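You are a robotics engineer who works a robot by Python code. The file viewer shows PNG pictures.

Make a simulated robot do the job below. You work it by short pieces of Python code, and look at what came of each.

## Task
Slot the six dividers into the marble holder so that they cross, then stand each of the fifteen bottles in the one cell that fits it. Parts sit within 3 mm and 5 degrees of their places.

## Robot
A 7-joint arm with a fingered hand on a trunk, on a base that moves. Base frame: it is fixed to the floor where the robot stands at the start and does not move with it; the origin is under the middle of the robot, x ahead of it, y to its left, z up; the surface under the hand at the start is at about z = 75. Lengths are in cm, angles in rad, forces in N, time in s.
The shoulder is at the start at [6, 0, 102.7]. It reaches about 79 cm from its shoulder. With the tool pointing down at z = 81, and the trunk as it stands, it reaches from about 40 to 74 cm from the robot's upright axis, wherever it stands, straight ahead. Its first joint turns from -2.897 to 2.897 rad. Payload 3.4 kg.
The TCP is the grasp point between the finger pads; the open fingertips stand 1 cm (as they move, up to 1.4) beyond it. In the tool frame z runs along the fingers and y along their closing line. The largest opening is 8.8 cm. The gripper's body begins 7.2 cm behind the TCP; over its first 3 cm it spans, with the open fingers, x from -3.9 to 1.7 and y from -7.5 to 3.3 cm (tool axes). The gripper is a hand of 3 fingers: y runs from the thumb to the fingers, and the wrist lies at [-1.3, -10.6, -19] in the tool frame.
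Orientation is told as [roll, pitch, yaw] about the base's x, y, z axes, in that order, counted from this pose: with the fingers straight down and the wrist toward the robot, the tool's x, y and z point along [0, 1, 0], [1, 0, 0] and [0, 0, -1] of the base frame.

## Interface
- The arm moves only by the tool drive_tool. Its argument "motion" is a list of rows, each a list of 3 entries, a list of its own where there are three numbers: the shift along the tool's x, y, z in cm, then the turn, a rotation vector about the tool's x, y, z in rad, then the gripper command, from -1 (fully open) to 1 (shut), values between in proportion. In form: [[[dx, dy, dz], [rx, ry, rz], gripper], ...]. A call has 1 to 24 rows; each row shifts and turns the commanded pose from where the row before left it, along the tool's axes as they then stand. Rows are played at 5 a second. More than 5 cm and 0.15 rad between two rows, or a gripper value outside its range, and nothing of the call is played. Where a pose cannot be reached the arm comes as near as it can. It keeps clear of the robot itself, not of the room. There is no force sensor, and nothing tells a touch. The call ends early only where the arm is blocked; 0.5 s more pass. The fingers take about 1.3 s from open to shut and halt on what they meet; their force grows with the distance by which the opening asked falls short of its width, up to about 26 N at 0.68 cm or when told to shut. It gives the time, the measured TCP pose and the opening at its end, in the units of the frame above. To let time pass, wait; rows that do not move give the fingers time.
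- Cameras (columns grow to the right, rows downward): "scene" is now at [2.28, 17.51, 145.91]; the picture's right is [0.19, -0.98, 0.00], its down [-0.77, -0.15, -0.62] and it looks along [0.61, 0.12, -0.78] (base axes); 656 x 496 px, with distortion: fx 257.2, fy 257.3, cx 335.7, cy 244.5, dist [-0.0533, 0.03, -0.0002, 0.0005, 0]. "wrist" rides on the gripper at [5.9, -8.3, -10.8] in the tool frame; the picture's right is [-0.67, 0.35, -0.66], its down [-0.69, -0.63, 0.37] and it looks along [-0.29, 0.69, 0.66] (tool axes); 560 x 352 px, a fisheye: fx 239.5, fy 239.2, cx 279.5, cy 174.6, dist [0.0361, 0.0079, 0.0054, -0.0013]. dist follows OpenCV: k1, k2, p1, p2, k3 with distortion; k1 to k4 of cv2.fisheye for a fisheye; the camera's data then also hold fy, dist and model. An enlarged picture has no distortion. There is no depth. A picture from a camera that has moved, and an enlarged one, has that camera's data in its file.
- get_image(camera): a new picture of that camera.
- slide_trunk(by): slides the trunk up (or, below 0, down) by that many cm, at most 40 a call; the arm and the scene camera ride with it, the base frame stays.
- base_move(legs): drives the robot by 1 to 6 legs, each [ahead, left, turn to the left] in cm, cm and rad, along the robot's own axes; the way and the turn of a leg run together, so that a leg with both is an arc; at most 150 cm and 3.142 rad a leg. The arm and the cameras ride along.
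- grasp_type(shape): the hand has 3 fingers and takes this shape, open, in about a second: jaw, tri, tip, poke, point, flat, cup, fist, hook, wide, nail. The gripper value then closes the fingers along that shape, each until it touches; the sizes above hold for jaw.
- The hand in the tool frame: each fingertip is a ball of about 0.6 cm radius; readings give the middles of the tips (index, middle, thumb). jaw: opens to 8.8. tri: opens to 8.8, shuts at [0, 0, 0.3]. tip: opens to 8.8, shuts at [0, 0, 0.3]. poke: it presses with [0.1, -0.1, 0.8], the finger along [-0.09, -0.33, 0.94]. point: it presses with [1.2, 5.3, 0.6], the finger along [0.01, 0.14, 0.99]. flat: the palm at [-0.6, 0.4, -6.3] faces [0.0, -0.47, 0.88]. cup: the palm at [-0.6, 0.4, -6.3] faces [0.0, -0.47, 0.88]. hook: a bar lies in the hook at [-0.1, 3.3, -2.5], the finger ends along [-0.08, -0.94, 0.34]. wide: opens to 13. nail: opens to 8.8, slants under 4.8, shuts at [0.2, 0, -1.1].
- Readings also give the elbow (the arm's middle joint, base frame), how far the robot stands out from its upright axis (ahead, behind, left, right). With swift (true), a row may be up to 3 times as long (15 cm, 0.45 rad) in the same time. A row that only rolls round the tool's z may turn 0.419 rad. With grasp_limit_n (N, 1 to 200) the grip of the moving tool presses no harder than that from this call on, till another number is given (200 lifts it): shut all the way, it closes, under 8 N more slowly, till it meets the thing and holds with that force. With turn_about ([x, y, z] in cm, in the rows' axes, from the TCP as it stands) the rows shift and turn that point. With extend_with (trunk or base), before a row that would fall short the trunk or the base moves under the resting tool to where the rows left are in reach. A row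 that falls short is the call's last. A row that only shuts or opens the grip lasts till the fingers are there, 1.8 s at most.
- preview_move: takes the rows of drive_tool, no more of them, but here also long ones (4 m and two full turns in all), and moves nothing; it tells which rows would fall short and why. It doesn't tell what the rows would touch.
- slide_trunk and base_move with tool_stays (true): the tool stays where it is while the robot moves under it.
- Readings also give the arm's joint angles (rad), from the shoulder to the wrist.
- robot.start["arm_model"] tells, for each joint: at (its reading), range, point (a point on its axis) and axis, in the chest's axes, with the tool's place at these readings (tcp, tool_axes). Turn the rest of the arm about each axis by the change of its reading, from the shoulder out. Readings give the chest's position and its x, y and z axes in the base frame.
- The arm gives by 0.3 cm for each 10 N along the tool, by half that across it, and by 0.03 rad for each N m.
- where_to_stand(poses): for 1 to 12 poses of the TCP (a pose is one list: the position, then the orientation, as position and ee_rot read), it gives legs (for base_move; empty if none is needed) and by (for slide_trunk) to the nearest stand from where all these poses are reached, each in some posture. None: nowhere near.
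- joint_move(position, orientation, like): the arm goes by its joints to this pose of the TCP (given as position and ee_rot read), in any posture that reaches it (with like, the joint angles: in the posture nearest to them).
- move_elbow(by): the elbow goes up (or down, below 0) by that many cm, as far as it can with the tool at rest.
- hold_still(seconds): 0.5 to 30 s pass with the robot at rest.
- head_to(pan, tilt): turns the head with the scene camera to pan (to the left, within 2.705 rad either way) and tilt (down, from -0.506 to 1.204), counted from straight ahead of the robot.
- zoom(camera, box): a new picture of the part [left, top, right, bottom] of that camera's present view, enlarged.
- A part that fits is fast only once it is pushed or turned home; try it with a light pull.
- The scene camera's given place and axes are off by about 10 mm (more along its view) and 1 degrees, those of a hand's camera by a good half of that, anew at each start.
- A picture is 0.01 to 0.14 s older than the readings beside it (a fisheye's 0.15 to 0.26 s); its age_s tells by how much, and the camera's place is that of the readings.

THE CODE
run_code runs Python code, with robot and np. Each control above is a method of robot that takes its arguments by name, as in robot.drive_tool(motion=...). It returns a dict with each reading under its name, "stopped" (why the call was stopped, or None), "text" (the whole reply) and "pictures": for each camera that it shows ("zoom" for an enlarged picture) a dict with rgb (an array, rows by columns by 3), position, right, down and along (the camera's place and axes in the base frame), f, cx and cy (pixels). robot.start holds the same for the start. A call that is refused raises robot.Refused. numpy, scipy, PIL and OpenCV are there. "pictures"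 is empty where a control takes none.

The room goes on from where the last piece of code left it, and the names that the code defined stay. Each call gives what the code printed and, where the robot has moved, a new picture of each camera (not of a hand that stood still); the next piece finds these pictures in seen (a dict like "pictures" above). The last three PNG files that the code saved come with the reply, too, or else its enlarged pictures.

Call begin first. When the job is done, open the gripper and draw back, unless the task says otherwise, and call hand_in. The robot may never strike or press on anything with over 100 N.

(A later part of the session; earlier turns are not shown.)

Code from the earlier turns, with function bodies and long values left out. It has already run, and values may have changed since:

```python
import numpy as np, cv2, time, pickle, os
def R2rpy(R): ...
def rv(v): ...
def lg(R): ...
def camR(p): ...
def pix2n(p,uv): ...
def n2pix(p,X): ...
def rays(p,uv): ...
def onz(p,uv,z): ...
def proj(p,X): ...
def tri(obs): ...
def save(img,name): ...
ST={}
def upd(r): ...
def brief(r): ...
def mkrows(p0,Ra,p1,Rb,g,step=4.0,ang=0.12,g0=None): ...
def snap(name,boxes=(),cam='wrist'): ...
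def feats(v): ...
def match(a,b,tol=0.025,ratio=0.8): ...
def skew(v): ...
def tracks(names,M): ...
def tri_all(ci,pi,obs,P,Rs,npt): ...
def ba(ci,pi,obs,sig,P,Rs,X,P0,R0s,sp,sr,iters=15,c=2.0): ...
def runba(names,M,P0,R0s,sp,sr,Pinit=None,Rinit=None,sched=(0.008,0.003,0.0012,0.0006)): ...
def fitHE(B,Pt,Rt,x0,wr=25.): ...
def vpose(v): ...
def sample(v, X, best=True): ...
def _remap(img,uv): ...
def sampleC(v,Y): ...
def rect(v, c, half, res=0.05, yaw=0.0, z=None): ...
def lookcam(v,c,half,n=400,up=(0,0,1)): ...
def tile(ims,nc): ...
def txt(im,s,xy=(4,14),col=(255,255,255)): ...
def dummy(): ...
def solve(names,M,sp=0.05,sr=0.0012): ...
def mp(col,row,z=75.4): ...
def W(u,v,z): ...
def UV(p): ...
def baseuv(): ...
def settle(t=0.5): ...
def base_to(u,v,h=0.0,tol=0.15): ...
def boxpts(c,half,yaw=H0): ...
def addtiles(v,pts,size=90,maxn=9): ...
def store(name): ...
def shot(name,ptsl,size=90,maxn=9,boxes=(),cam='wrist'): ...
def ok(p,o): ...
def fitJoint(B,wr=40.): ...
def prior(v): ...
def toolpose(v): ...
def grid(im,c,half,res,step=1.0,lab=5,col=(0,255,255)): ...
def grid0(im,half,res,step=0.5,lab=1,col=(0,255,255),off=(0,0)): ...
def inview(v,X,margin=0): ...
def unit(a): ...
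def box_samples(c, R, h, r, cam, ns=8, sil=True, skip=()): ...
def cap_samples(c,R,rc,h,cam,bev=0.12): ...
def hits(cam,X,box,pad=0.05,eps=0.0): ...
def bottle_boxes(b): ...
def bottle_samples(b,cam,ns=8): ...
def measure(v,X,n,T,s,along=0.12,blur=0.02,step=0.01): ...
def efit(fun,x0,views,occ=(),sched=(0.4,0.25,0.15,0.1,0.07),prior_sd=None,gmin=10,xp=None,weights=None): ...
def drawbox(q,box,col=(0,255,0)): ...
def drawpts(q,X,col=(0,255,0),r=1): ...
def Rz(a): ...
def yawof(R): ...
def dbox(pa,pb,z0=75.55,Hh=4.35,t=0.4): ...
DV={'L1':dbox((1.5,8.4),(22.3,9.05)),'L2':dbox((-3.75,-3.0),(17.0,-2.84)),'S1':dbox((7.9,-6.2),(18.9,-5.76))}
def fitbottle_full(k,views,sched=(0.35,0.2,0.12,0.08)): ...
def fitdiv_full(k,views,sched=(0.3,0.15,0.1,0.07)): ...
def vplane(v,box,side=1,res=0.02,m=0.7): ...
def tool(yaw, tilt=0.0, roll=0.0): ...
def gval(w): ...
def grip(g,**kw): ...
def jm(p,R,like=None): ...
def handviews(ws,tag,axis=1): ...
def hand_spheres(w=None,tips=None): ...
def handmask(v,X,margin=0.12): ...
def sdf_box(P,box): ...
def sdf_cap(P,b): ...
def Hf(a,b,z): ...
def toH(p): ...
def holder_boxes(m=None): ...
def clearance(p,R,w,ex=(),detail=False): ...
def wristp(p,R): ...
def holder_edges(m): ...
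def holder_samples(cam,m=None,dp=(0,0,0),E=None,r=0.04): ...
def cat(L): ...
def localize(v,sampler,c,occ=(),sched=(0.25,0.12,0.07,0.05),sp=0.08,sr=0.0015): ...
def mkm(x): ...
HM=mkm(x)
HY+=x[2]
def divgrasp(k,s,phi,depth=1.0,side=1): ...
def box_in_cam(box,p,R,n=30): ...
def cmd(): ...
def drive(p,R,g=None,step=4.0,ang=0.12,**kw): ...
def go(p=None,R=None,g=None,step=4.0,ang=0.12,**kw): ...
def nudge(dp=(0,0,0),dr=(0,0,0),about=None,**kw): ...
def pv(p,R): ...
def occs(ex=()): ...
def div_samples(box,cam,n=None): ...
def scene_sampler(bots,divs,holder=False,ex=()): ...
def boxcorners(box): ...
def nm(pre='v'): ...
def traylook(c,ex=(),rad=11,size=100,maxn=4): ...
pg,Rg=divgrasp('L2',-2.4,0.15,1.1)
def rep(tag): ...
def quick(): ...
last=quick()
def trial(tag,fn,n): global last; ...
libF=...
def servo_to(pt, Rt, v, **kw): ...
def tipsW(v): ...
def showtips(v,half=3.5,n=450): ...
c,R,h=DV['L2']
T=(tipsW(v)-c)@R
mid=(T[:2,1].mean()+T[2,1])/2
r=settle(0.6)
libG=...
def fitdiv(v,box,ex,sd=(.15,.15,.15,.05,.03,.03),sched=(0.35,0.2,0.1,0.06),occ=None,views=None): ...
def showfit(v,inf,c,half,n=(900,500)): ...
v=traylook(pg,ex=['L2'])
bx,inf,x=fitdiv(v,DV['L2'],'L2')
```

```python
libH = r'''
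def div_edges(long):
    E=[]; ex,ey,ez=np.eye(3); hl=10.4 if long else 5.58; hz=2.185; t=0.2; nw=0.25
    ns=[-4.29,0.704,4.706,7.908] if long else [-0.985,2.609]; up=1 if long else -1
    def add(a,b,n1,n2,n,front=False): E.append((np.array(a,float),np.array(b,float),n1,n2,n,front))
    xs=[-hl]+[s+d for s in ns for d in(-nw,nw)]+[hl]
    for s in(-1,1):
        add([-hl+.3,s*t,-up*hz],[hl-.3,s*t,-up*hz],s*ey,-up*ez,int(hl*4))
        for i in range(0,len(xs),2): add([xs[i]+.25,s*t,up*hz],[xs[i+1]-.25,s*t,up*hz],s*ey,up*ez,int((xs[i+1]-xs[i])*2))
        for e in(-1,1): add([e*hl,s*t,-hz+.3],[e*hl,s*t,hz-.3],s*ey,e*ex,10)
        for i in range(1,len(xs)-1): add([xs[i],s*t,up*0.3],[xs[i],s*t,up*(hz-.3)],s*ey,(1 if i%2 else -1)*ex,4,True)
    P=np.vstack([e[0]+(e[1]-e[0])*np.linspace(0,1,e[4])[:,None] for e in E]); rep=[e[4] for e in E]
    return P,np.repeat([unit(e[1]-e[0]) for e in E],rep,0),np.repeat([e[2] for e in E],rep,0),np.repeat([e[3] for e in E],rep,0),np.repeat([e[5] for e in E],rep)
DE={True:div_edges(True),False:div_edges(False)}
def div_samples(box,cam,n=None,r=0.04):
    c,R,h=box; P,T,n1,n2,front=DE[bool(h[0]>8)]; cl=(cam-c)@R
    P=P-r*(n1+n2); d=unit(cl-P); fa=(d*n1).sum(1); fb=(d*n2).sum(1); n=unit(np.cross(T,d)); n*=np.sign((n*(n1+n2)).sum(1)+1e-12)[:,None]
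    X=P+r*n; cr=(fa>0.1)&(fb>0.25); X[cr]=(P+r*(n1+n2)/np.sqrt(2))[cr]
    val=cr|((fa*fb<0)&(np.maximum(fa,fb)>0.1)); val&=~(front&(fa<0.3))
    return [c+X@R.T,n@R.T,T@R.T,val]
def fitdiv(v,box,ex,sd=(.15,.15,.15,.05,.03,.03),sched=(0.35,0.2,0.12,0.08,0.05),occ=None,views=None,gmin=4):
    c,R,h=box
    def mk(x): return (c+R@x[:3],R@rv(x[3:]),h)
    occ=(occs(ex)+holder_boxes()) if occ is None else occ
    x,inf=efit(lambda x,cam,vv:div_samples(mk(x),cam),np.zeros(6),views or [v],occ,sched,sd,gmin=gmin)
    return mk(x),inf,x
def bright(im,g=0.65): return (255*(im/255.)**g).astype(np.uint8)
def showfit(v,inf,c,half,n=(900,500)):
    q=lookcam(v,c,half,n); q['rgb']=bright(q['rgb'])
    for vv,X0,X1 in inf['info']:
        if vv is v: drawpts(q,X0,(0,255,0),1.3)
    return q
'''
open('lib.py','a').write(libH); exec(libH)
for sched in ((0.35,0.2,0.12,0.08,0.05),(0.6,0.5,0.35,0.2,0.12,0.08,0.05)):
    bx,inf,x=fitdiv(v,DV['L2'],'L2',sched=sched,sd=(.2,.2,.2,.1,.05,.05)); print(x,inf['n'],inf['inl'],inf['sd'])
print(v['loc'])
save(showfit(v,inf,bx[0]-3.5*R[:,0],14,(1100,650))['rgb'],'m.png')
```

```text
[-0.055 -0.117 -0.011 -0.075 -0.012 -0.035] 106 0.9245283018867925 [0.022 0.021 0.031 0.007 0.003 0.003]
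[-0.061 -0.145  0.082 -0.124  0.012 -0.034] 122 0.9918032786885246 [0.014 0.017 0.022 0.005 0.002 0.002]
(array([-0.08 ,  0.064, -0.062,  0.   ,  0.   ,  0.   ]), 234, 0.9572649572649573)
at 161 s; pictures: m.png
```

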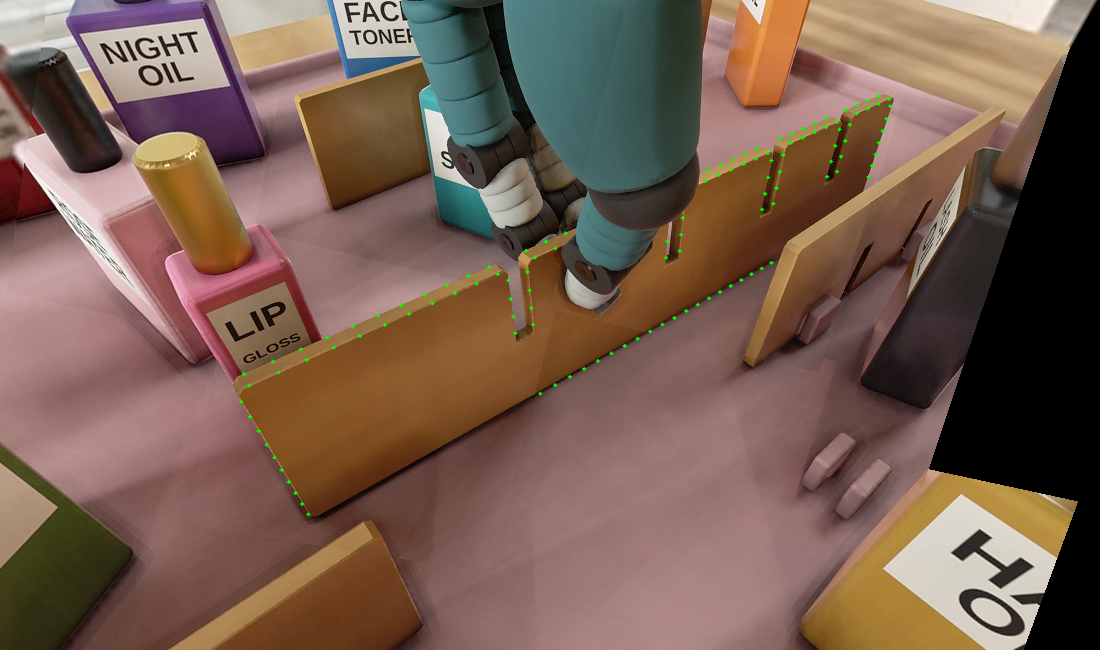

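```python
libI = r'''
HELD={}
def set_held(k,box,v):
    p,R=toolpose(v); HELD.update(k=k,c=R.T@(box[0]-p),R=R.T@box[1])
def held_pose(v=None):
    p,R=toolpose(v) if v is not None else cmd(); return p+R@HELD['c'],R@HELD['R']
def held_div(v,wide=False):
    k=HELD['k']; box=held_pose(v)+(DV[k][2],); best=None
    for sched in ([(0.2,0.12,0.08,0.05),(0.6,0.5,0.35,0.2,0.12,0.08,0.05)] if wide else [(0.25,0.15,0.1,0.07,0.05)]):
        bx,inf,x=fitdiv(v,box,k,sched=sched,sd=(.2,.2,.2,.1,.05,.05))
        if best is None or inf['n']*inf['inl']>best[1]['n']*best[1]['inl']: best=(bx,inf,x)
    bx,inf,x=best; set_held(k,bx,v); DV[k]=bx
    print('  held change',x[:3],np.round(x[3:]*1000),'n',inf['n'],round(inf['inl'],2),'sd',inf['sd'][:3]); return bx,inf
def tool_for(c,R):
    Rt=R@HELD['R'].T; return c-Rt@HELD['c'],Rt
'''
open('lib.py','a').write(libI); exec(libI)
set_held('L2',bx,v); DV['L2']=bx
nudge((0,0,1.5),step=0.8); nudge((0,0,11.5),step=2.5); settle(0.5)
v=snap(nm()); addtiles(v,boxcorners(held_pose(v)+(DV['L2'][2],)),100,6); bx,inf=held_div(v,True); print(ST['r']['fingertips'])
settle(5)
v=snap(nm()); addtiles(v,boxcorners(held_pose(v)+(DV['L2'][2],)),100,6); bx,inf=held_div(v,True); print(ST['r']['fingertips'])
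print(HELD)
save(showfit(v,inf,bx[0]-3.5*R[:,0],14,(900,520))['rgb'],'m.png')
```

```text
held change [-0.005  0.027  0.013] [24.  1.  1.] n 146 1.0 sd [0.014 0.018 0.018]
[[0.51, 0.46, 0.26], [-0.99, 0.56, 0.3], [0.11, -0.47, 0.17]]
  held change [ 0.008 -0.023  0.026] [  4. -10.  -7.] n 145 1.0 sd [0.015 0.018 0.019]
[[0.51, 0.46, 0.26], [-0.86, 0.54, 0.35], [0.07, -0.55, 0.22]]
{'k': 'L2', 'c': array([-2.163, -0.184,  1.639]), 'R': array([[-0.988, -0.024, -0.152],
       [-0.038,  0.995,  0.096],
       [ 0.149,  0.1  , -0.984]])}
at 169 s; pictures: scene, wrist, m.png
```

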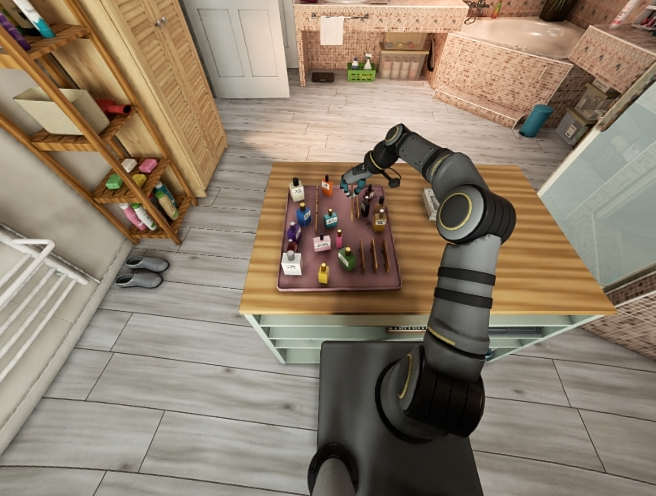

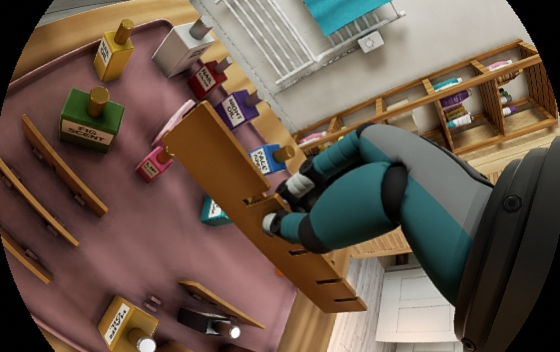

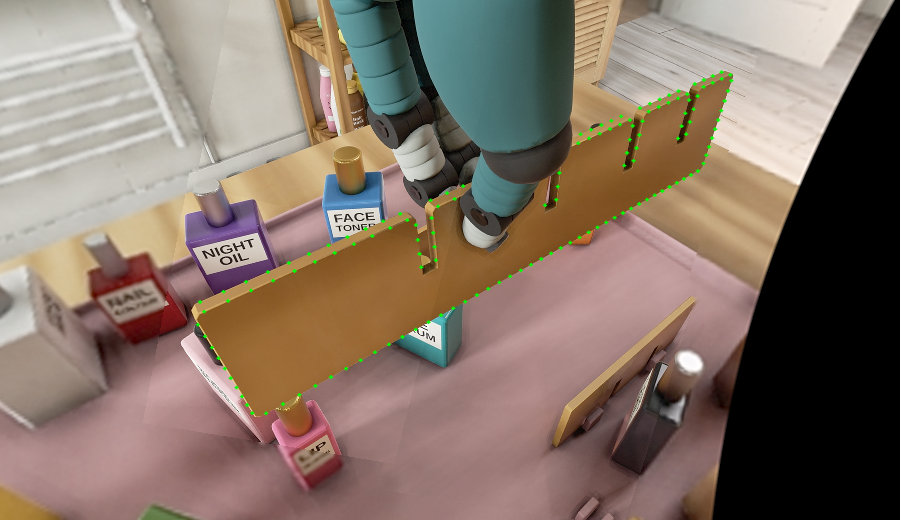

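```python
ZD=HM['zf']+2.185
cT,RT=Hf(HM['sa'][0],0,ZD),Rz(HY-np.pi/2)
pt,Rt=tool_for(cT,RT); wr=UV(wristp(pt,Rt)); print('tool',UV(pt),'wrist',wr)
go(W(2,-12,97),Rt)
r=base_to(-54.4,wr[1]); print(baseuv(),r['stands out'],UV(r['chest position'])); settle()
print(ok(pt+[0,0,5],Rt),ok(pt,Rt))
r=go(pt+[0,0,10],Rt); r=go(pt+[0,0,4.5],Rt,step=2); print(r['joint angles'])
libJ = r'''
def holderlook(extra=None,size=100,maxn=6,bots=(),divs=()):
    settle(0.5); v=snap(nm('k'))
    pts=boxpts(Hf(0,0,78.2),[6.6,11.5,1.0],HY)
    if extra is not None: pts=np.vstack([pts,extra])
    addtiles(v,pts,size,maxn)
    return v
def hloc(v,bots=(),divs=(),ex=()):
    x,inf=localize(v,scene_sampler(bots,divs,True,ex),Hf(0,0,79)); v['loc']=(x,inf['n'],round(inf['inl'],2)); v['linf']=inf
    return x,inf
def divlook(target,wide=False):
    k=HELD['k']; h=DV[k][2]; v=holderlook(boxcorners(held_pose()+(h,)))
    DV[k]=held_pose(v)+(h,); hloc(v); bx,inf=held_div(v,wide); v['dinf']=inf
    c,R=target; ends=np.array([bx[0]+s*h[0]*bx[1][:,0]-h[2]*bx[1][:,2] for s in(-1,1)]); e=(ends-c)@R-[[-h[0],0,-h[2]],[h[0],0,-h[2]]]
    print('  loc',v['loc'][0][:3],v['loc'][1:],'ends(along,across,up)',e[0],e[1],'lean %.3f'%lg(R.T@bx[1])[0]); v['ends']=e
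    return v
'''
open('lib.py','a').write(libJ); exec(libJ)
v=divlook((cT,RT),True)
q=showfit(v,v['dinf'],Hf(0,3,80),15,(1000,650)); drawpts(q,v['linf']['info'][0][1],(255,0,0),1.3); save(q['rgb'],'m.png')
```

```text
tool [ 18.887 -41.265  79.636] wrist [  6.46  -40.435  97.489]
[-54.186 -40.531  -0.001] [60.4, 25.8, 26.8, 26.2] [-54.321 -40.806 102.69 ]
True True
[-0.051, 1.11, -0.091, 0.88, -0.059, 0.405, -0.024]
  held change [-0.072  0.131 -0.135] [17. 41. 76.] n 130 1.0 sd [0.043 0.042 0.043]
  loc [-0.008 -0.011 -0.044] (56, 0.98) ends(along,across,up) [-0.058 -0.799  4.577] [-0.136  0.798  3.74 ] lean 0.017
at 178 s; pictures: scene, wrist, m.png
```

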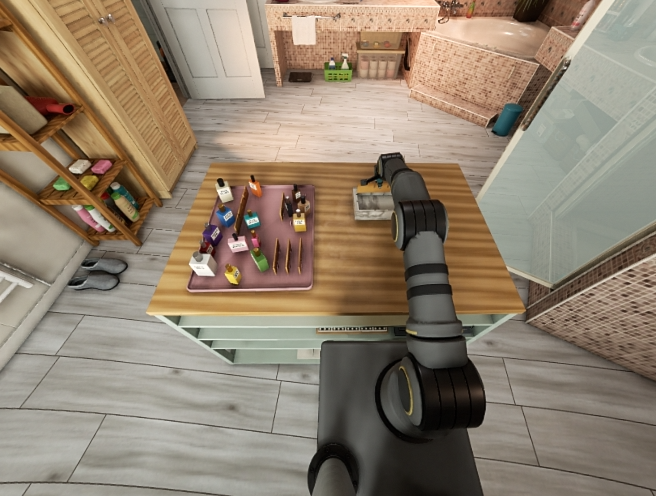

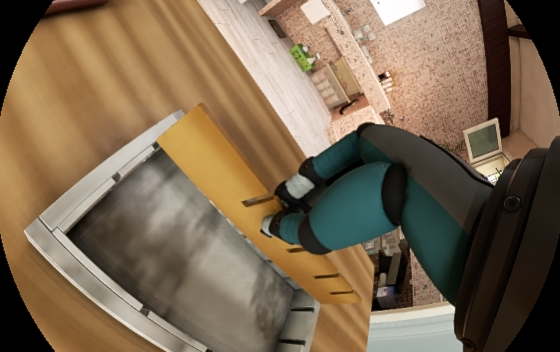

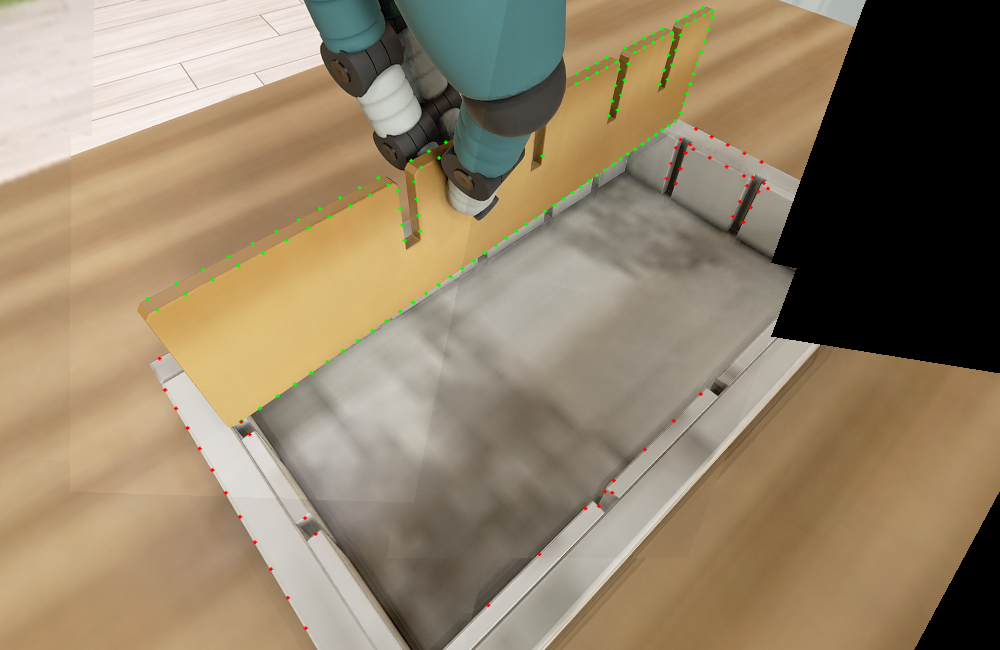

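```python
libK = r'''
def div_samples(box,cam,n=None,r=0.04):
    c,R,h=box; P,T,n1,n2,front=DE[bool(h[0]>8)]; cl=(cam-c)@R
    P=P-r*(n1+n2); d=unit(cl-P); fa=(d*n1).sum(1); fb=(d*n2).sum(1); n=unit(np.cross(T,d)); n*=np.sign((n*(n1+n2)).sum(1)+1e-12)[:,None]
    X=P+r*n; cr=(fa>0.1)&(fb>0.3); X[cr]=(P+r*(n1+n2)/np.sqrt(2))[cr]
    val=cr|(fa*fb<0); val&=~(front&(fa<0.3))
    return [c+X@R.T,n@R.T,T@R.T,val]
'''
open('lib.py','a').write(libK); exec(libK)
for i in range(4):
    v=divlook((cT,RT)); print(ST['r']['fingertips'],ST['r']['time_s']); settle(1.0)
q=showfit(v,v['dinf'],tipsW(v).mean(0),3.5,(600,500)); save(q['rgb'],'m.png')
```

```text
held change [-0.018 -0.01   0.01 ] [1. 0. 0.] n 140 1.0 sd [0.013 0.015 0.018]
  loc [-0.012 -0.011 -0.045] (56, 0.98) ends(along,across,up) [-0.076 -0.812  4.599] [-0.155  0.789  3.753] lean 0.018
[[0.57, 0.29, 0.37], [-0.75, 0.5, 0.31], [0.16, -0.69, 0.16]] 178.5
  held change [ 0.001 -0.002  0.002] [0. 0. 0.] n 140 1.0 sd [0.013 0.015 0.018]
  loc [-0.017 -0.01  -0.049] (56, 0.98) ends(along,across,up) [-0.074 -0.817  4.602] [-0.153  0.791  3.751] lean 0.018
[[0.57, 0.29, 0.37], [-0.75, 0.5, 0.31], [0.16, -0.69, 0.16]] 180.0
  held change [ 0.091  0.004 -0.011] [-21.   3.  -7.] n 66 0.85 sd [0.024 0.034 0.045]
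  loc [-0.011 -0.01  -0.045] (47, 1.0) ends(along,across,up) [ 0.009 -0.778  4.617] [-0.062  0.679  3.71 ] lean -0.004
[[0.54, 0.37, 0.27], [-0.93, 0.17, 0.11], [0.3, -0.61, 0.19]] 181.6
  held change [-0.06  -0.029 -0.002] [-24.   2.  -5.] n 53 0.91 sd [0.025 0.038 0.047]
  loc [-0.011 -0.01  -0.052] (47, 0.98) ends(along,across,up) [-0.051 -0.812  4.64 ] [-0.116  0.541  3.693] lean -0.028
[[0.54, 0.37, 0.27], [-0.82, 0.31, 0.23], [0.3, -0.61, 0.19]] 183.1
at 184 s; pictures: scene, wrist, m.png
```

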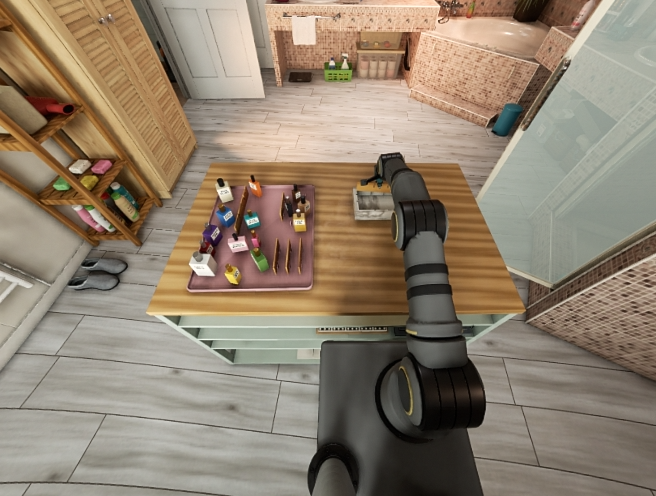

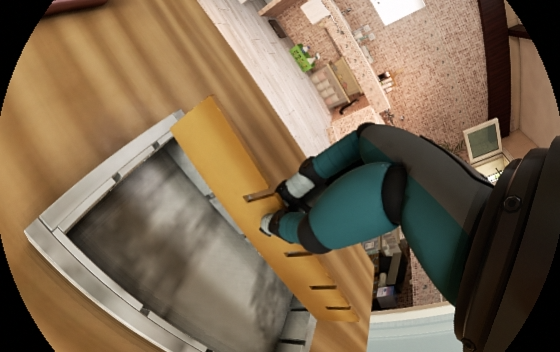

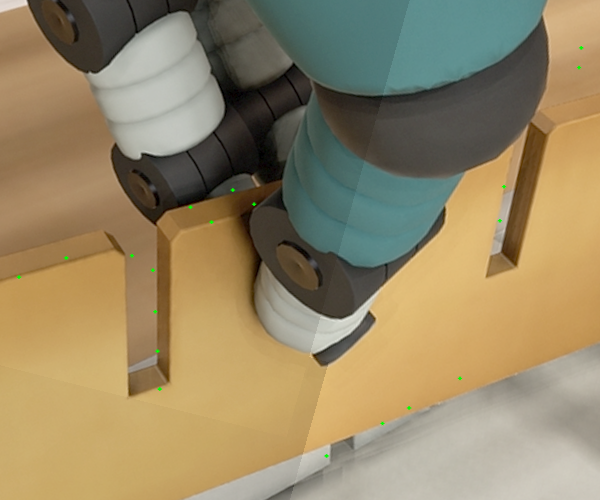

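```python
libL = r'''
def held_div(v,wide=False,verbose=True):
    k=HELD['k']; box=held_pose(v)+(DV[k][2],); need=100 if k[0]=='L' else 60
    sc=lambda o:o[1]['n']*o[1]['inl']
    best=fitdiv(v,box,k,sched=(0.25,0.15,0.1,0.07,0.05),sd=(.2,.2,.2,.1,.05,.05))
    if wide or sc(best)<need or best[1]['inl']<0.93:
        piv=tipsW(v).mean(0); c,R,h=box
        tries=[(0,0,0)]+([] if not(sc(best)<need or best[1]['inl']<0.93) else [(0,.08,0),(0,-.08,0),(0,0,.08),(0,0,-.08),(.15,0,0),(-.15,0,0),(0,.16,0),(0,-.16,0)])
        for t in tries:
            G=rv(R@np.array(t,float)); o=fitdiv(v,(piv+G@(c-piv),G@R,h),k,sched=(0.7,0.5,0.35,0.2,0.12,0.08,0.05),sd=(.3,.3,.3,.15,.1,.1))
            if sc(o)>sc(best): best=o
            if sc(best)>need*1.2 and best[1]['inl']>0.96: break
    bx,inf,x=best; set_held(k,bx,v); DV[k]=bx
    if verbose: print('  held change',(bx[0]-box[0])@box[1],np.round(lg(box[1].T@bx[1])*1000),'n',inf['n'],round(inf['inl'],2))
    return bx,inf
'''
open('lib.py','a').write(libL); exec(libL)
v=divlook((cT,RT)); print(ST['r']['fingertips'])
r=grip(1.0,grasp_limit_n=9); print(r['fingertips'],r['grip_width'])
for i in range(4):
    v=divlook((cT,RT)); print(ST['r']['fingertips'],ST['r']['time_s']); settle(2.0)
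q=showfit(v,v['dinf'],Hf(0,3,80),15,(900,560)); save(q['rgb'],'m.png')
```

```text
held change [-0.208  0.132 -0.275] [ 27. 122. -29.] n 90 0.87
  loc [-0.013 -0.011 -0.05 ] (51, 0.96) ends(along,across,up) [-0.429 -0.326  5.651] [-0.73   0.371  2.196] lean -0.005
[[0.54, 0.37, 0.27], [-0.82, 0.45, 0.21], [0.18, -0.57, 0.21]]
[[0.39, 0.34, 0.3], [-1.08, 0.6, 0.33], [-0.09, -0.72, 0.2]] 0.0
  held change [0.255 0.051 0.225] [ -6. -83. 103.] n 137 1.0
  loc [-0.012 -0.011 -0.053] (51, 0.98) ends(along,across,up) [ 0.021 -1.338  4.949] [-0.247  1.508  3.218] lean -0.002
[[0.39, 0.34, 0.3], [-0.87, 0.57, 0.45], [-0.09, -0.72, 0.2]] 185.8
  held change [-0.04  -0.065  0.002] [ 21. -19. -36.] n 140 1.0
  loc [-0.013 -0.006 -0.048] (57, 0.98) ends(along,across,up) [-0.032 -0.987  4.76 ] [-0.183  1.119  3.413] lean 0.019
[[0.39, 0.34, 0.3], [-0.87, 0.57, 0.32], [0.06, -0.65, 0.28]] 188.3
  held change [-0.057 -0.061 -0.014] [  8.   3. -43.] n 144 1.0
  loc [-0.017 -0.011 -0.051] (57, 0.96) ends(along,across,up) [-0.123 -0.596  4.784] [-0.208  0.626  3.362] lean 0.025
[[0.46, 0.42, 0.32], [-0.87, 0.57, 0.32], [0.09, -0.66, 0.31]] 190.8
  held change [ 0.002  0.003 -0.004] [-0. -0. -0.] n 144 1.0
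  loc [-0.017 -0.01  -0.049] (56, 0.98) ends(along,across,up) [-0.121 -0.591  4.774] [-0.205  0.624  3.361] lean 0.024
[[0.46, 0.42, 0.32], [-0.87, 0.57, 0.32], [0.09, -0.66, 0.31]] 193.3
at 195 s; pictures: scene, wrist, m.png
```

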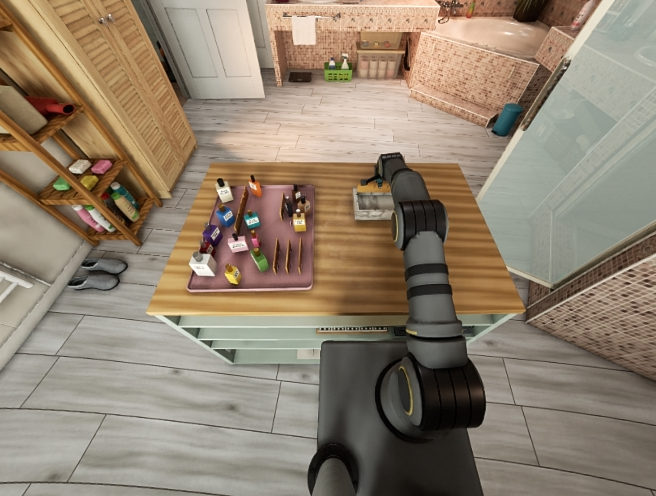

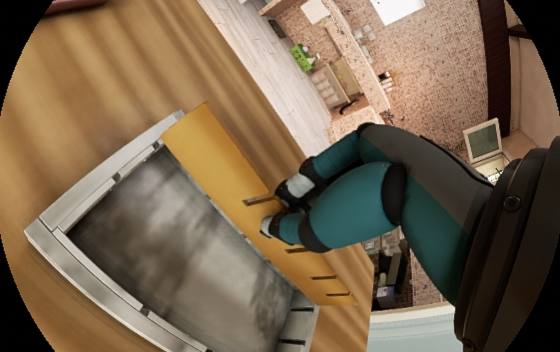

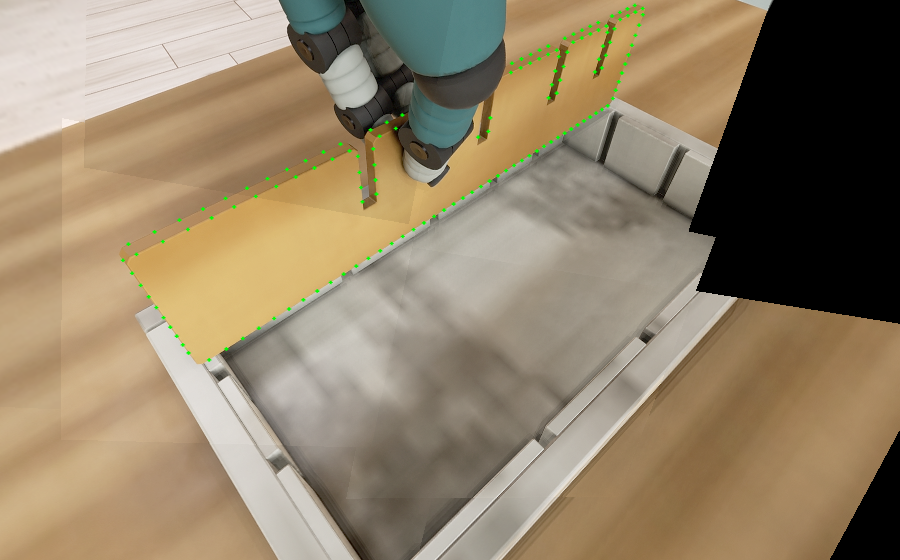

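```python
libM = r'''
def align(v,target,up,pitch=0.0,off=(0,0),**kw):
    # bring the held divider to target raised by up (cm)
    c,R=target; bx=DV[HELD['k']]; Rn=R@rv([0,pitch,0]); cn=c+[0,0,up]+off[0]*R[:,0]+off[1]*R[:,1]
    return nudge(cn-bx[0],lg(Rn@bx[1].T),about=bx[0]+(cmd()[0]-toolpose(v)[0]),**kw)
'''
open('lib.py','a').write(libM); exec(libM)
v=divlook((cT,RT))
align(v,(cT,RT),3.8,ang=0.03,step=1)
for i in range(3):
    v=divlook((cT,RT)); print(ST['r']['fingertips'],ST['r']['time_s']); settle(1.0)
print(ST['r']['joint angles'])
q=showfit(v,v['dinf'],Hf(0,3,80),15,(900,560)); save(q['rgb'],'m.png')
```

```text
held change [ 0.013 -0.044  0.033] [ 10. -12. -21.] n 144 1.0
  loc [-0.017 -0.01  -0.049] (56, 0.96) ends(along,across,up) [-0.097 -0.388  4.692] [-0.145  0.378  3.505] lean 0.034
  held change [ 0.032 -0.098  0.077] [  0. -17. -58.] n 148 1.0
  loc [ 0.051  0.043 -0.   ] (54, 0.96) ends(along,across,up) [0.111 0.56  3.749] [ 0.072 -0.643  4.16 ] lean 0.003
[[0.44, 0.63, 0.26], [-1.05, 0.55, 0.3], [0.08, -0.58, 0.19]] 197.5
  held change [-0.007  0.067 -0.02 ] [-13.   6.  39.] n 145 1.0
  loc [0.053 0.045 0.005] (55, 0.98) ends(along,across,up) [0.077 0.192 3.802] [ 0.072 -0.199  4.075] lean -0.010
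[[0.46, 0.42, 0.31], [-1.05, 0.55, 0.3], [-0.01, -0.57, 0.21]] 199.0
  held change [ 0.001  0.001 -0.   ] [-0. -0. -0.] n 145 1.0
  loc [0.053 0.044 0.006] (56, 0.96) ends(along,across,up) [0.077 0.194 3.799] [ 0.071 -0.197  4.076] lean -0.010
[[0.46, 0.42, 0.31], [-1.05, 0.55, 0.3], [-0.01, -0.57, 0.21]] 200.5
[-0.115, 1.171, -0.185, 0.778, -0.093, 0.49, 0.066]
at 201 s; pictures: scene, wrist, m.png
```

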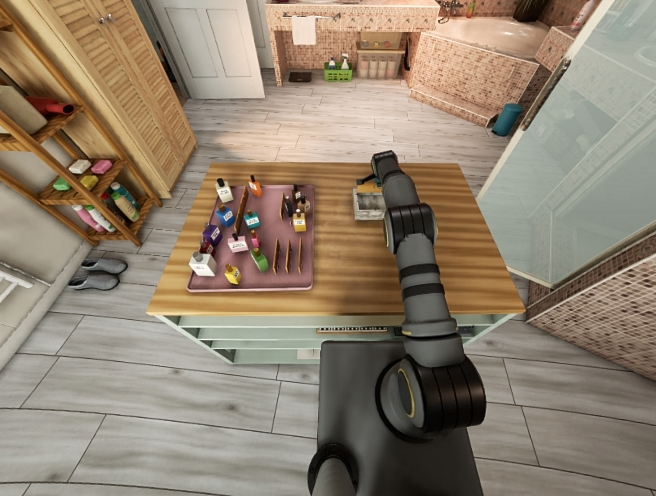

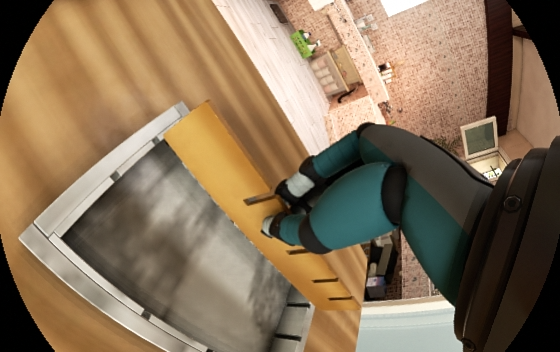

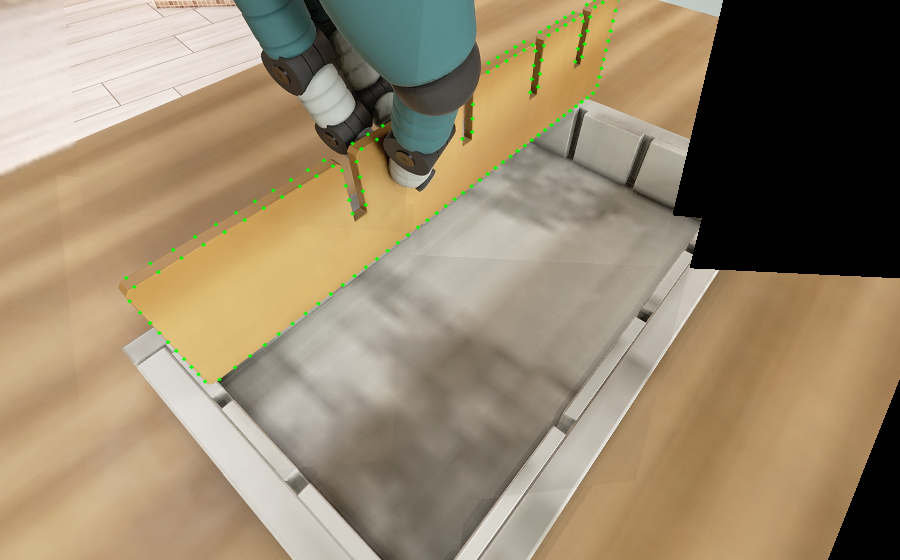

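```python
print(ST['r']['text'])
lastt=None
for i in range(30):
    r=settle(0.5)
    if r['fingertips']!=lastt: print(r['time_s'],r['fingertips'],r['grip_width']); lastt=r['fingertips']
v=divlook((cT,RT)); dummy()
```

```text
time_s: 201.5
position: [96.02, 3.54, 83.64]
ee_rot: [-0.215, -0.064, 0.159]
grip_width: 0.06
shape: jaw
fingertips: [[0.46, 0.42, 0.31], [-1.05, 0.55, 0.3], [-0.01, -0.57, 0.21]]
joint angles: [-0.115, 1.171, -0.185, 0.778, -0.093, 0.49, 0.066]
elbow: [53.81, 0.68, 109.7]
trunk travel left (down, up): [-50.0, 9.0]
robot x, y, heading: [23.28, -4.95, 0.124]
stands out: [77.2, 25.8, 26.8, 26.2]
chest position: [23.23, -5.23, 102.69]
chest axes: [[0.9926, 0.1215, -0.0003], [-0.1215, 0.9926, -0.0006], [0.0002, 0.0006, 1.0]]
head pan, tilt: [0.002, 0.951]
202.0 [[0.46, 0.42, 0.31], [-1.05, 0.55, 0.3], [-0.01, -0.57, 0.21]] 0.06
204.0 [[0.46, 0.47, 0.4], [-1.05, 0.55, 0.3], [0.09, -0.68, 0.11]] 0.01
207.1 [[0.46, 0.47, 0.4], [-0.96, 0.6, 0.34], [0.03, -0.69, 0.14]] 0.0
207.6 [[0.5, 0.38, 0.45], [-0.96, 0.6, 0.34], [0.03, -0.69, 0.14]] 0.0
208.6 [[0.47, 0.45, 0.33], [-0.96, 0.6, 0.34], [0.03, -0.69, 0.14]] 0.02
210.7 [[0.47, 0.45, 0.33], [-0.96, 0.6, 0.34], [0.1, -0.63, 0.23]] 0.0
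214.8 [[0.59, 0.48, 0.42], [-0.96, 0.6, 0.34], [0.1, -0.63, 0.23]] 0.0
  held change [-0.065  0.027 -0.097] [-46.  16.  42.] n 142 1.0
  loc [0.051 0.044 0.006] (56, 0.96) ends(along,across,up) [-0.02  -0.311  3.88 ] [-0.025  0.162  3.804] lean -0.056
at 217 s; pictures: scene, wrist, dummy.png
```

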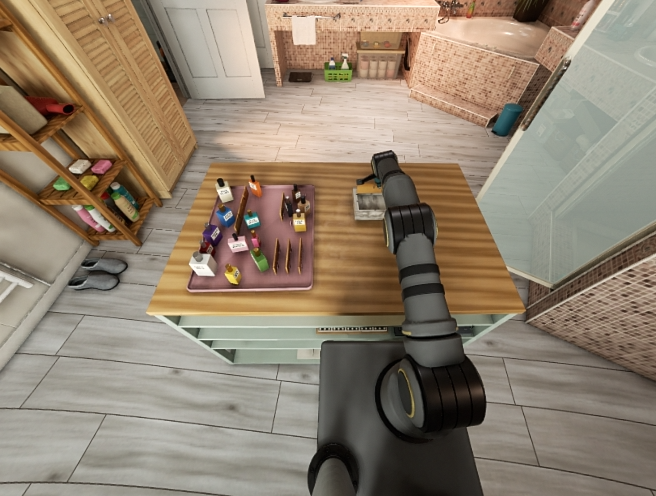

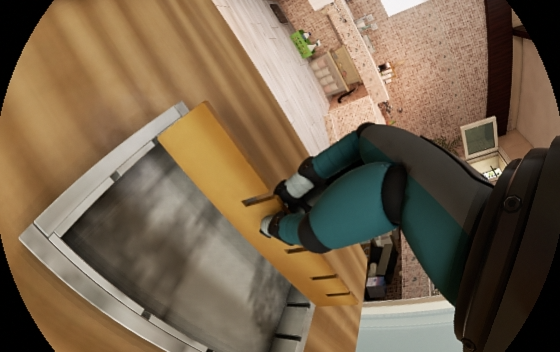

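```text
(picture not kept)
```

```python
libN = r'''
def holderlook(extra=None,size=100,maxn=6,wait=0.0):
    if wait: settle(wait)
    v=snap(nm('k')); pts=boxpts(Hf(0,0,78.2),[6.6,11.5,1.0],HY)
    if extra is not None: pts=np.vstack([pts,extra])
    addtiles(v,pts,size,maxn)
    return v
def divlook(target,wide=False,wait=0.0,divs=()):
    k=HELD['k']; h=DV[k][2]; v=holderlook(boxcorners(held_pose()+(h,)),wait=wait)
    DV[k]=held_pose(v)+(h,); hloc(v,divs=divs); bx,inf=held_div(v,wide,False); v['dinf']=inf
    c,R=target; ends=np.array([bx[0]+s*h[0]*bx[1][:,0]-h[2]*bx[1][:,2] for s in(-1,1)]); e=(ends-c)@R-[[-h[0],0,-h[2]],[h[0],0,-h[2]]]
    tt=(tipsW(v)-bx[0])@bx[1]
    print('  t',ST['r']['time_s'],'ends(along,across,up)',np.round(e[0],2),np.round(e[1],2),'lean %.3f'%lg(R.T@bx[1])[0],'fit',inf['n'],round(inf['inl'],2),'loc',np.round(v['loc'][0][:3],2),v['loc'][1:],'tip depth %.2f'%(h[2]-tt[:,2].mean())); v['ends']=e
    return v
def set_ends(v,target,u0,u1,lean=True,**kw):
    # move the held divider so that its bottom corners come over their places, u0 and u1 above the seated height
    h=DV[HELD['k']][2]; c,R=target; bx=DV[HELD['k']]; pitch=np.arcsin((u0-u1)/(2*h[0]))
    l=0 if lean else lg(R.T@bx[1])[0]
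    Rn=R@rv([0,pitch,0])@rv([l,0,0]); bot=c-h[2]*R[:,2]+[0,0,(u0+u1)/2]; cn=bot+h[2]*Rn[:,2]
    return nudge(cn-bx[0],lg(Rn@bx[1].T),about=bx[0]+(cmd()[0]-toolpose(v)[0]),**kw)
'''
open('lib.py','a').write(libN); exec(libN)
TG=(cT,RT)
set_ends(v,TG,3.2,3.9); v=divlook(TG)
for i in range(4):
    if abs(v['ends'][0,1])<0.06 and abs(v['ends'][0,0])<0.09: break
    set_ends(v,TG,3.2,3.9,lean=False); v=divlook(TG)
dummy()
```

```text
t 218.2 ends(along,across,up) [-0.01 -0.02  3.25] [-0.02 -0.08  3.84] lean -0.000 fit 142 1.0 loc [-0.05 -0.14 -0.01] (60, 0.95) tip depth 1.07
at 218 s; pictures: scene, wrist, dummy.png
```

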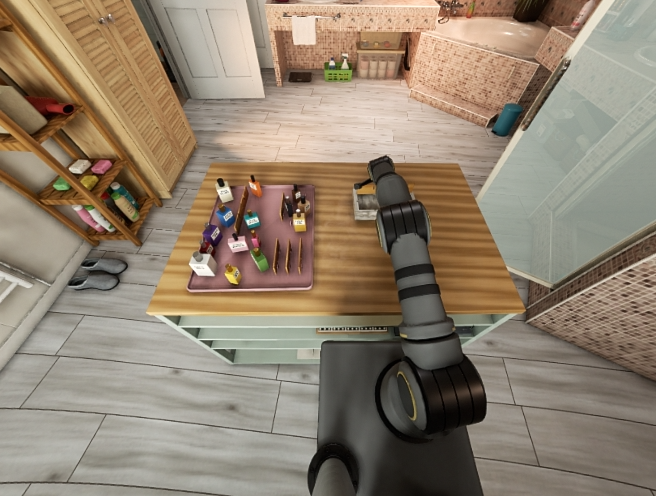

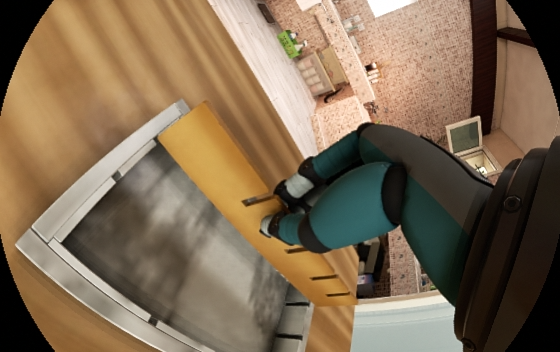

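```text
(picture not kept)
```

```python
set_ends(v,TG,2.5,3.2,lean=False); v=divlook(TG)
q=showfit(v,v['dinf'],Hf(0,3,80),15,(900,560)); save(q['rgb'],'m.png')
```

```text
t 219.6 ends(along,across,up) [-0.03  0.02  2.58] [-0.04  0.02  3.09] lean -0.001 fit 140 1.0 loc [-0.06 -0.06  0.02] (60, 0.97) tip depth 1.07
at 220 s; pictures: scene, wrist, m.png
```

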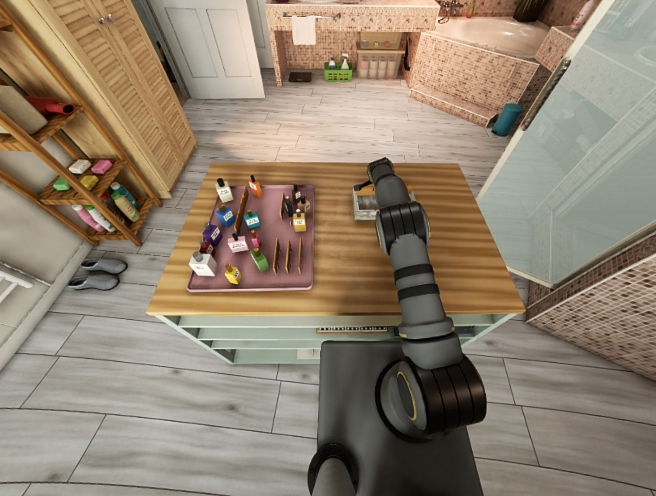

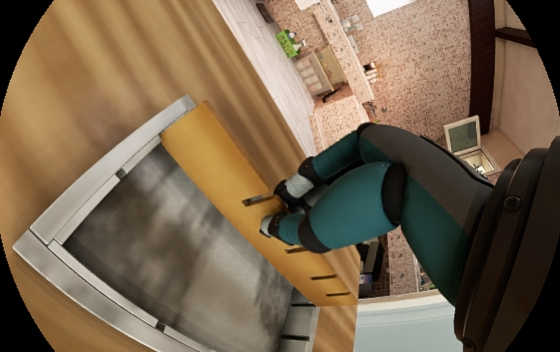

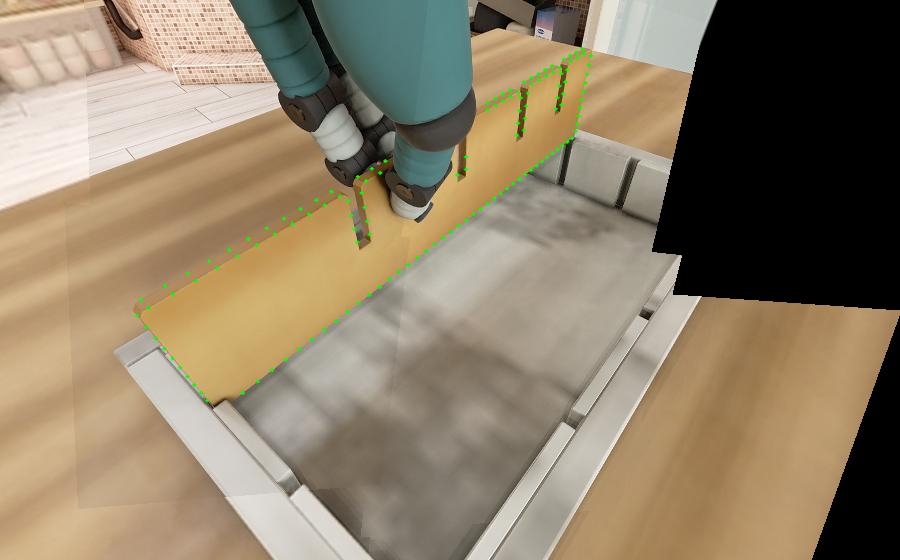

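```python
set_ends(v,TG,2.2,2.4,lean=False); v=divlook(TG)
if v['ends'][:,2].max()<2.7:
    set_ends(v,TG,1.2,1.2); v=divlook(TG)
    if abs(v['ends'][:,2]-1.2).max()<0.3:
        set_ends(v,TG,0.1,0.1); v=divlook(TG)
print(clearance(*toolpose(v),1.2,['L2'],True),ST['r']['fingertips'])
q=showfit(v,v['dinf'],Hf(0,3,80),15,(900,560)); save(q['rgb'],'m.png')
```

```text
t 220.2 ends(along,across,up) [ 0.16 -0.    2.03] [ 0.14 -0.08  2.85] lean 0.000 fit 139 1.0 loc [ 0.01  0.   -0.05] (57, 0.7) tip depth 1.08
[('holder', 2.18), ('table', 5.29), ('skin', 17.32), ('skin_body', 17.34)] [[0.59, 0.48, 0.42], [-0.96, 0.6, 0.34], [0.1, -0.63, 0.23]]
at 220 s; pictures: scene, wrist, m.png
```

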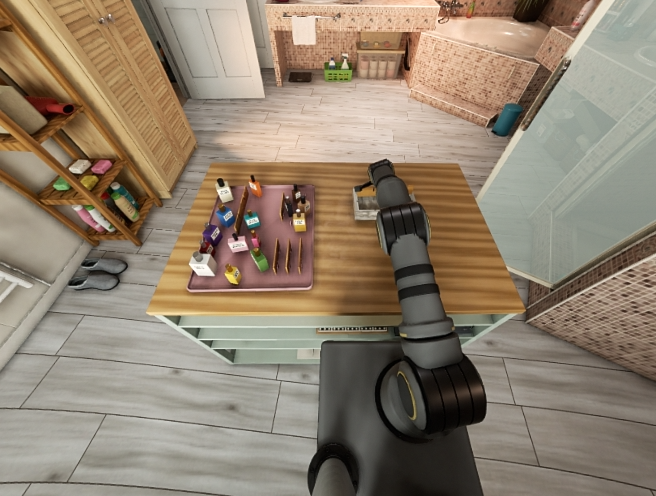

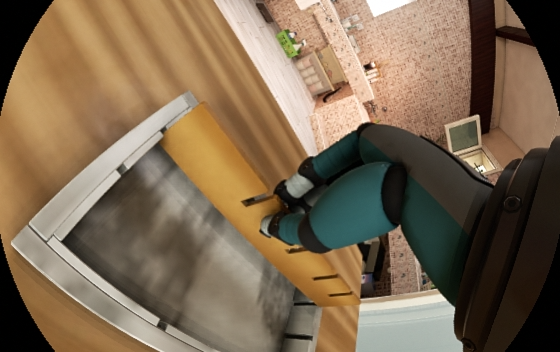

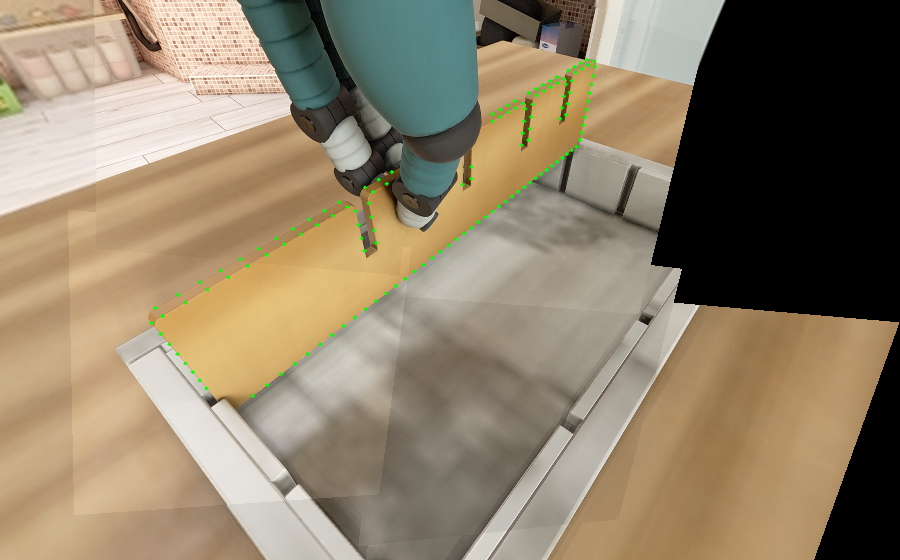

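```python
v=divlook(TG,wait=0.5)
addtiles(v,boxpts(Hf(2.6,-10.3,79.2),[1.2,1.2,1]),100,1)
q=lookcam(v,Hf(2.6,-10.3,79.2),1.8,400); q2=lookcam(v,Hf(2.6,10.3,79.2),1.8,400); save(np.hstack([q2['rgb'],q['rgb']]),'m.png')
```

```text
t 220.7 ends(along,across,up) [0.19 0.02 1.87] [ 0.16 -0.09  3.02] lean -0.000 fit 140 1.0 loc [ 0.    0.   -0.03] (59, 0.93) tip depth 1.09
at 221 s; pictures: scene, wrist, m.png
```

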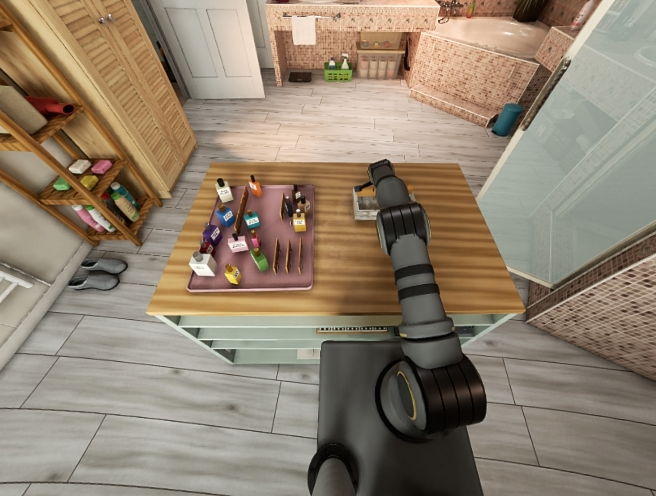

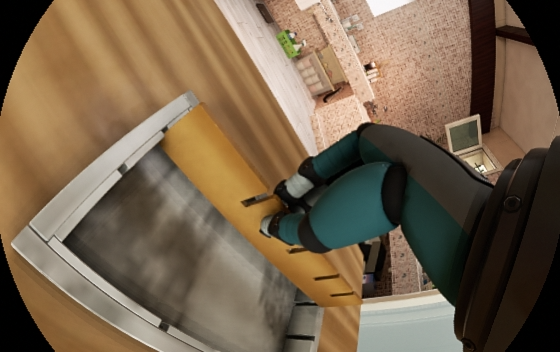

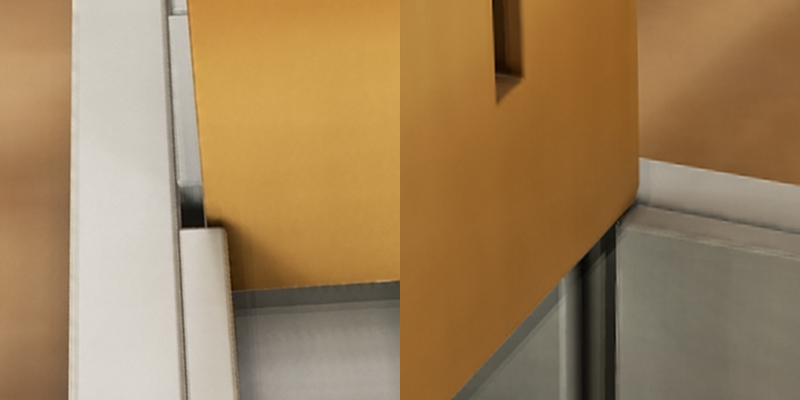

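```python
set_ends(v,TG,1.9,2.95,lean=False); v=divlook(TG,wait=0.5); dummy()
```

```text
t 221.7 ends(along,across,up) [-0.06 -0.03  2.24] [-0.07  0.05  2.64] lean -0.003 fit 141 1.0 loc [ 0.03 -0.05  0.03] (61, 0.92) tip depth 1.08
at 222 s; pictures: scene, wrist, dummy.png
```

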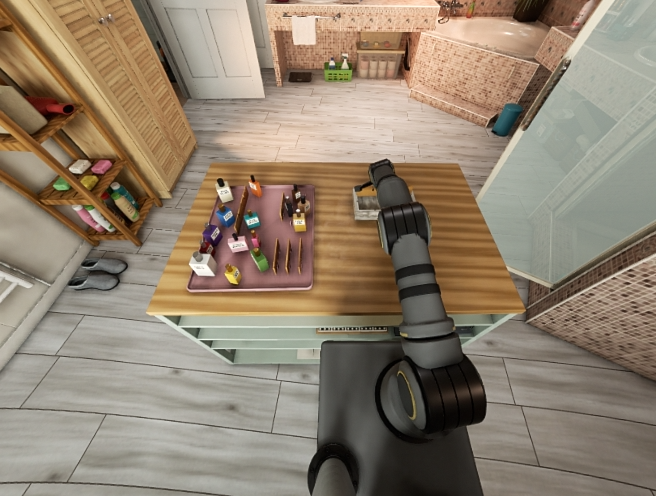

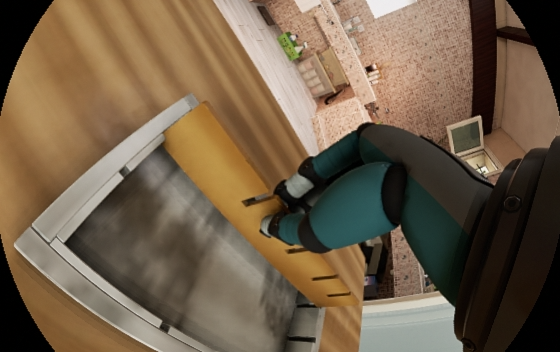

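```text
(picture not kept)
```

```python
set_ends(v,TG,1.2,1.2); v=divlook(TG,wait=0.5)
if abs(v['ends'][:,2]-1.2).max()<0.35:
    set_ends(v,TG,0.1,0.1); v=divlook(TG,wait=0.5)
print(clearance(*toolpose(v),1.2,['L2'],True),ST['r']['fingertips'])
q=showfit(v,v['dinf'],Hf(0,3,80),15,(900,560)); save(q['rgb'],'m.png')
```

```text
t 223.0 ends(along,across,up) [0.02 0.02 1.27] [0.02 0.01 1.06] lean 0.025 fit 135 1.0 loc [ 0.   -0.02 -0.05] (63, 0.95) tip depth 1.04
  t 224.3 ends(along,across,up) [-0.04  0.01  0.1 ] [-0.04  0.02  0.16] lean 0.021 fit 131 0.99 loc [ 0.01  0.   -0.02] (86, 0.94) tip depth 1.04
[('holder', 0.64), ('table', 3.09), ('skin_body', 16.6), ('skin', 16.84)] [[0.34, 0.46, 0.31], [-0.96, 0.6, 0.34], [0.1, -0.63, 0.23]]
at 224 s; pictures: scene, wrist, m.png
```

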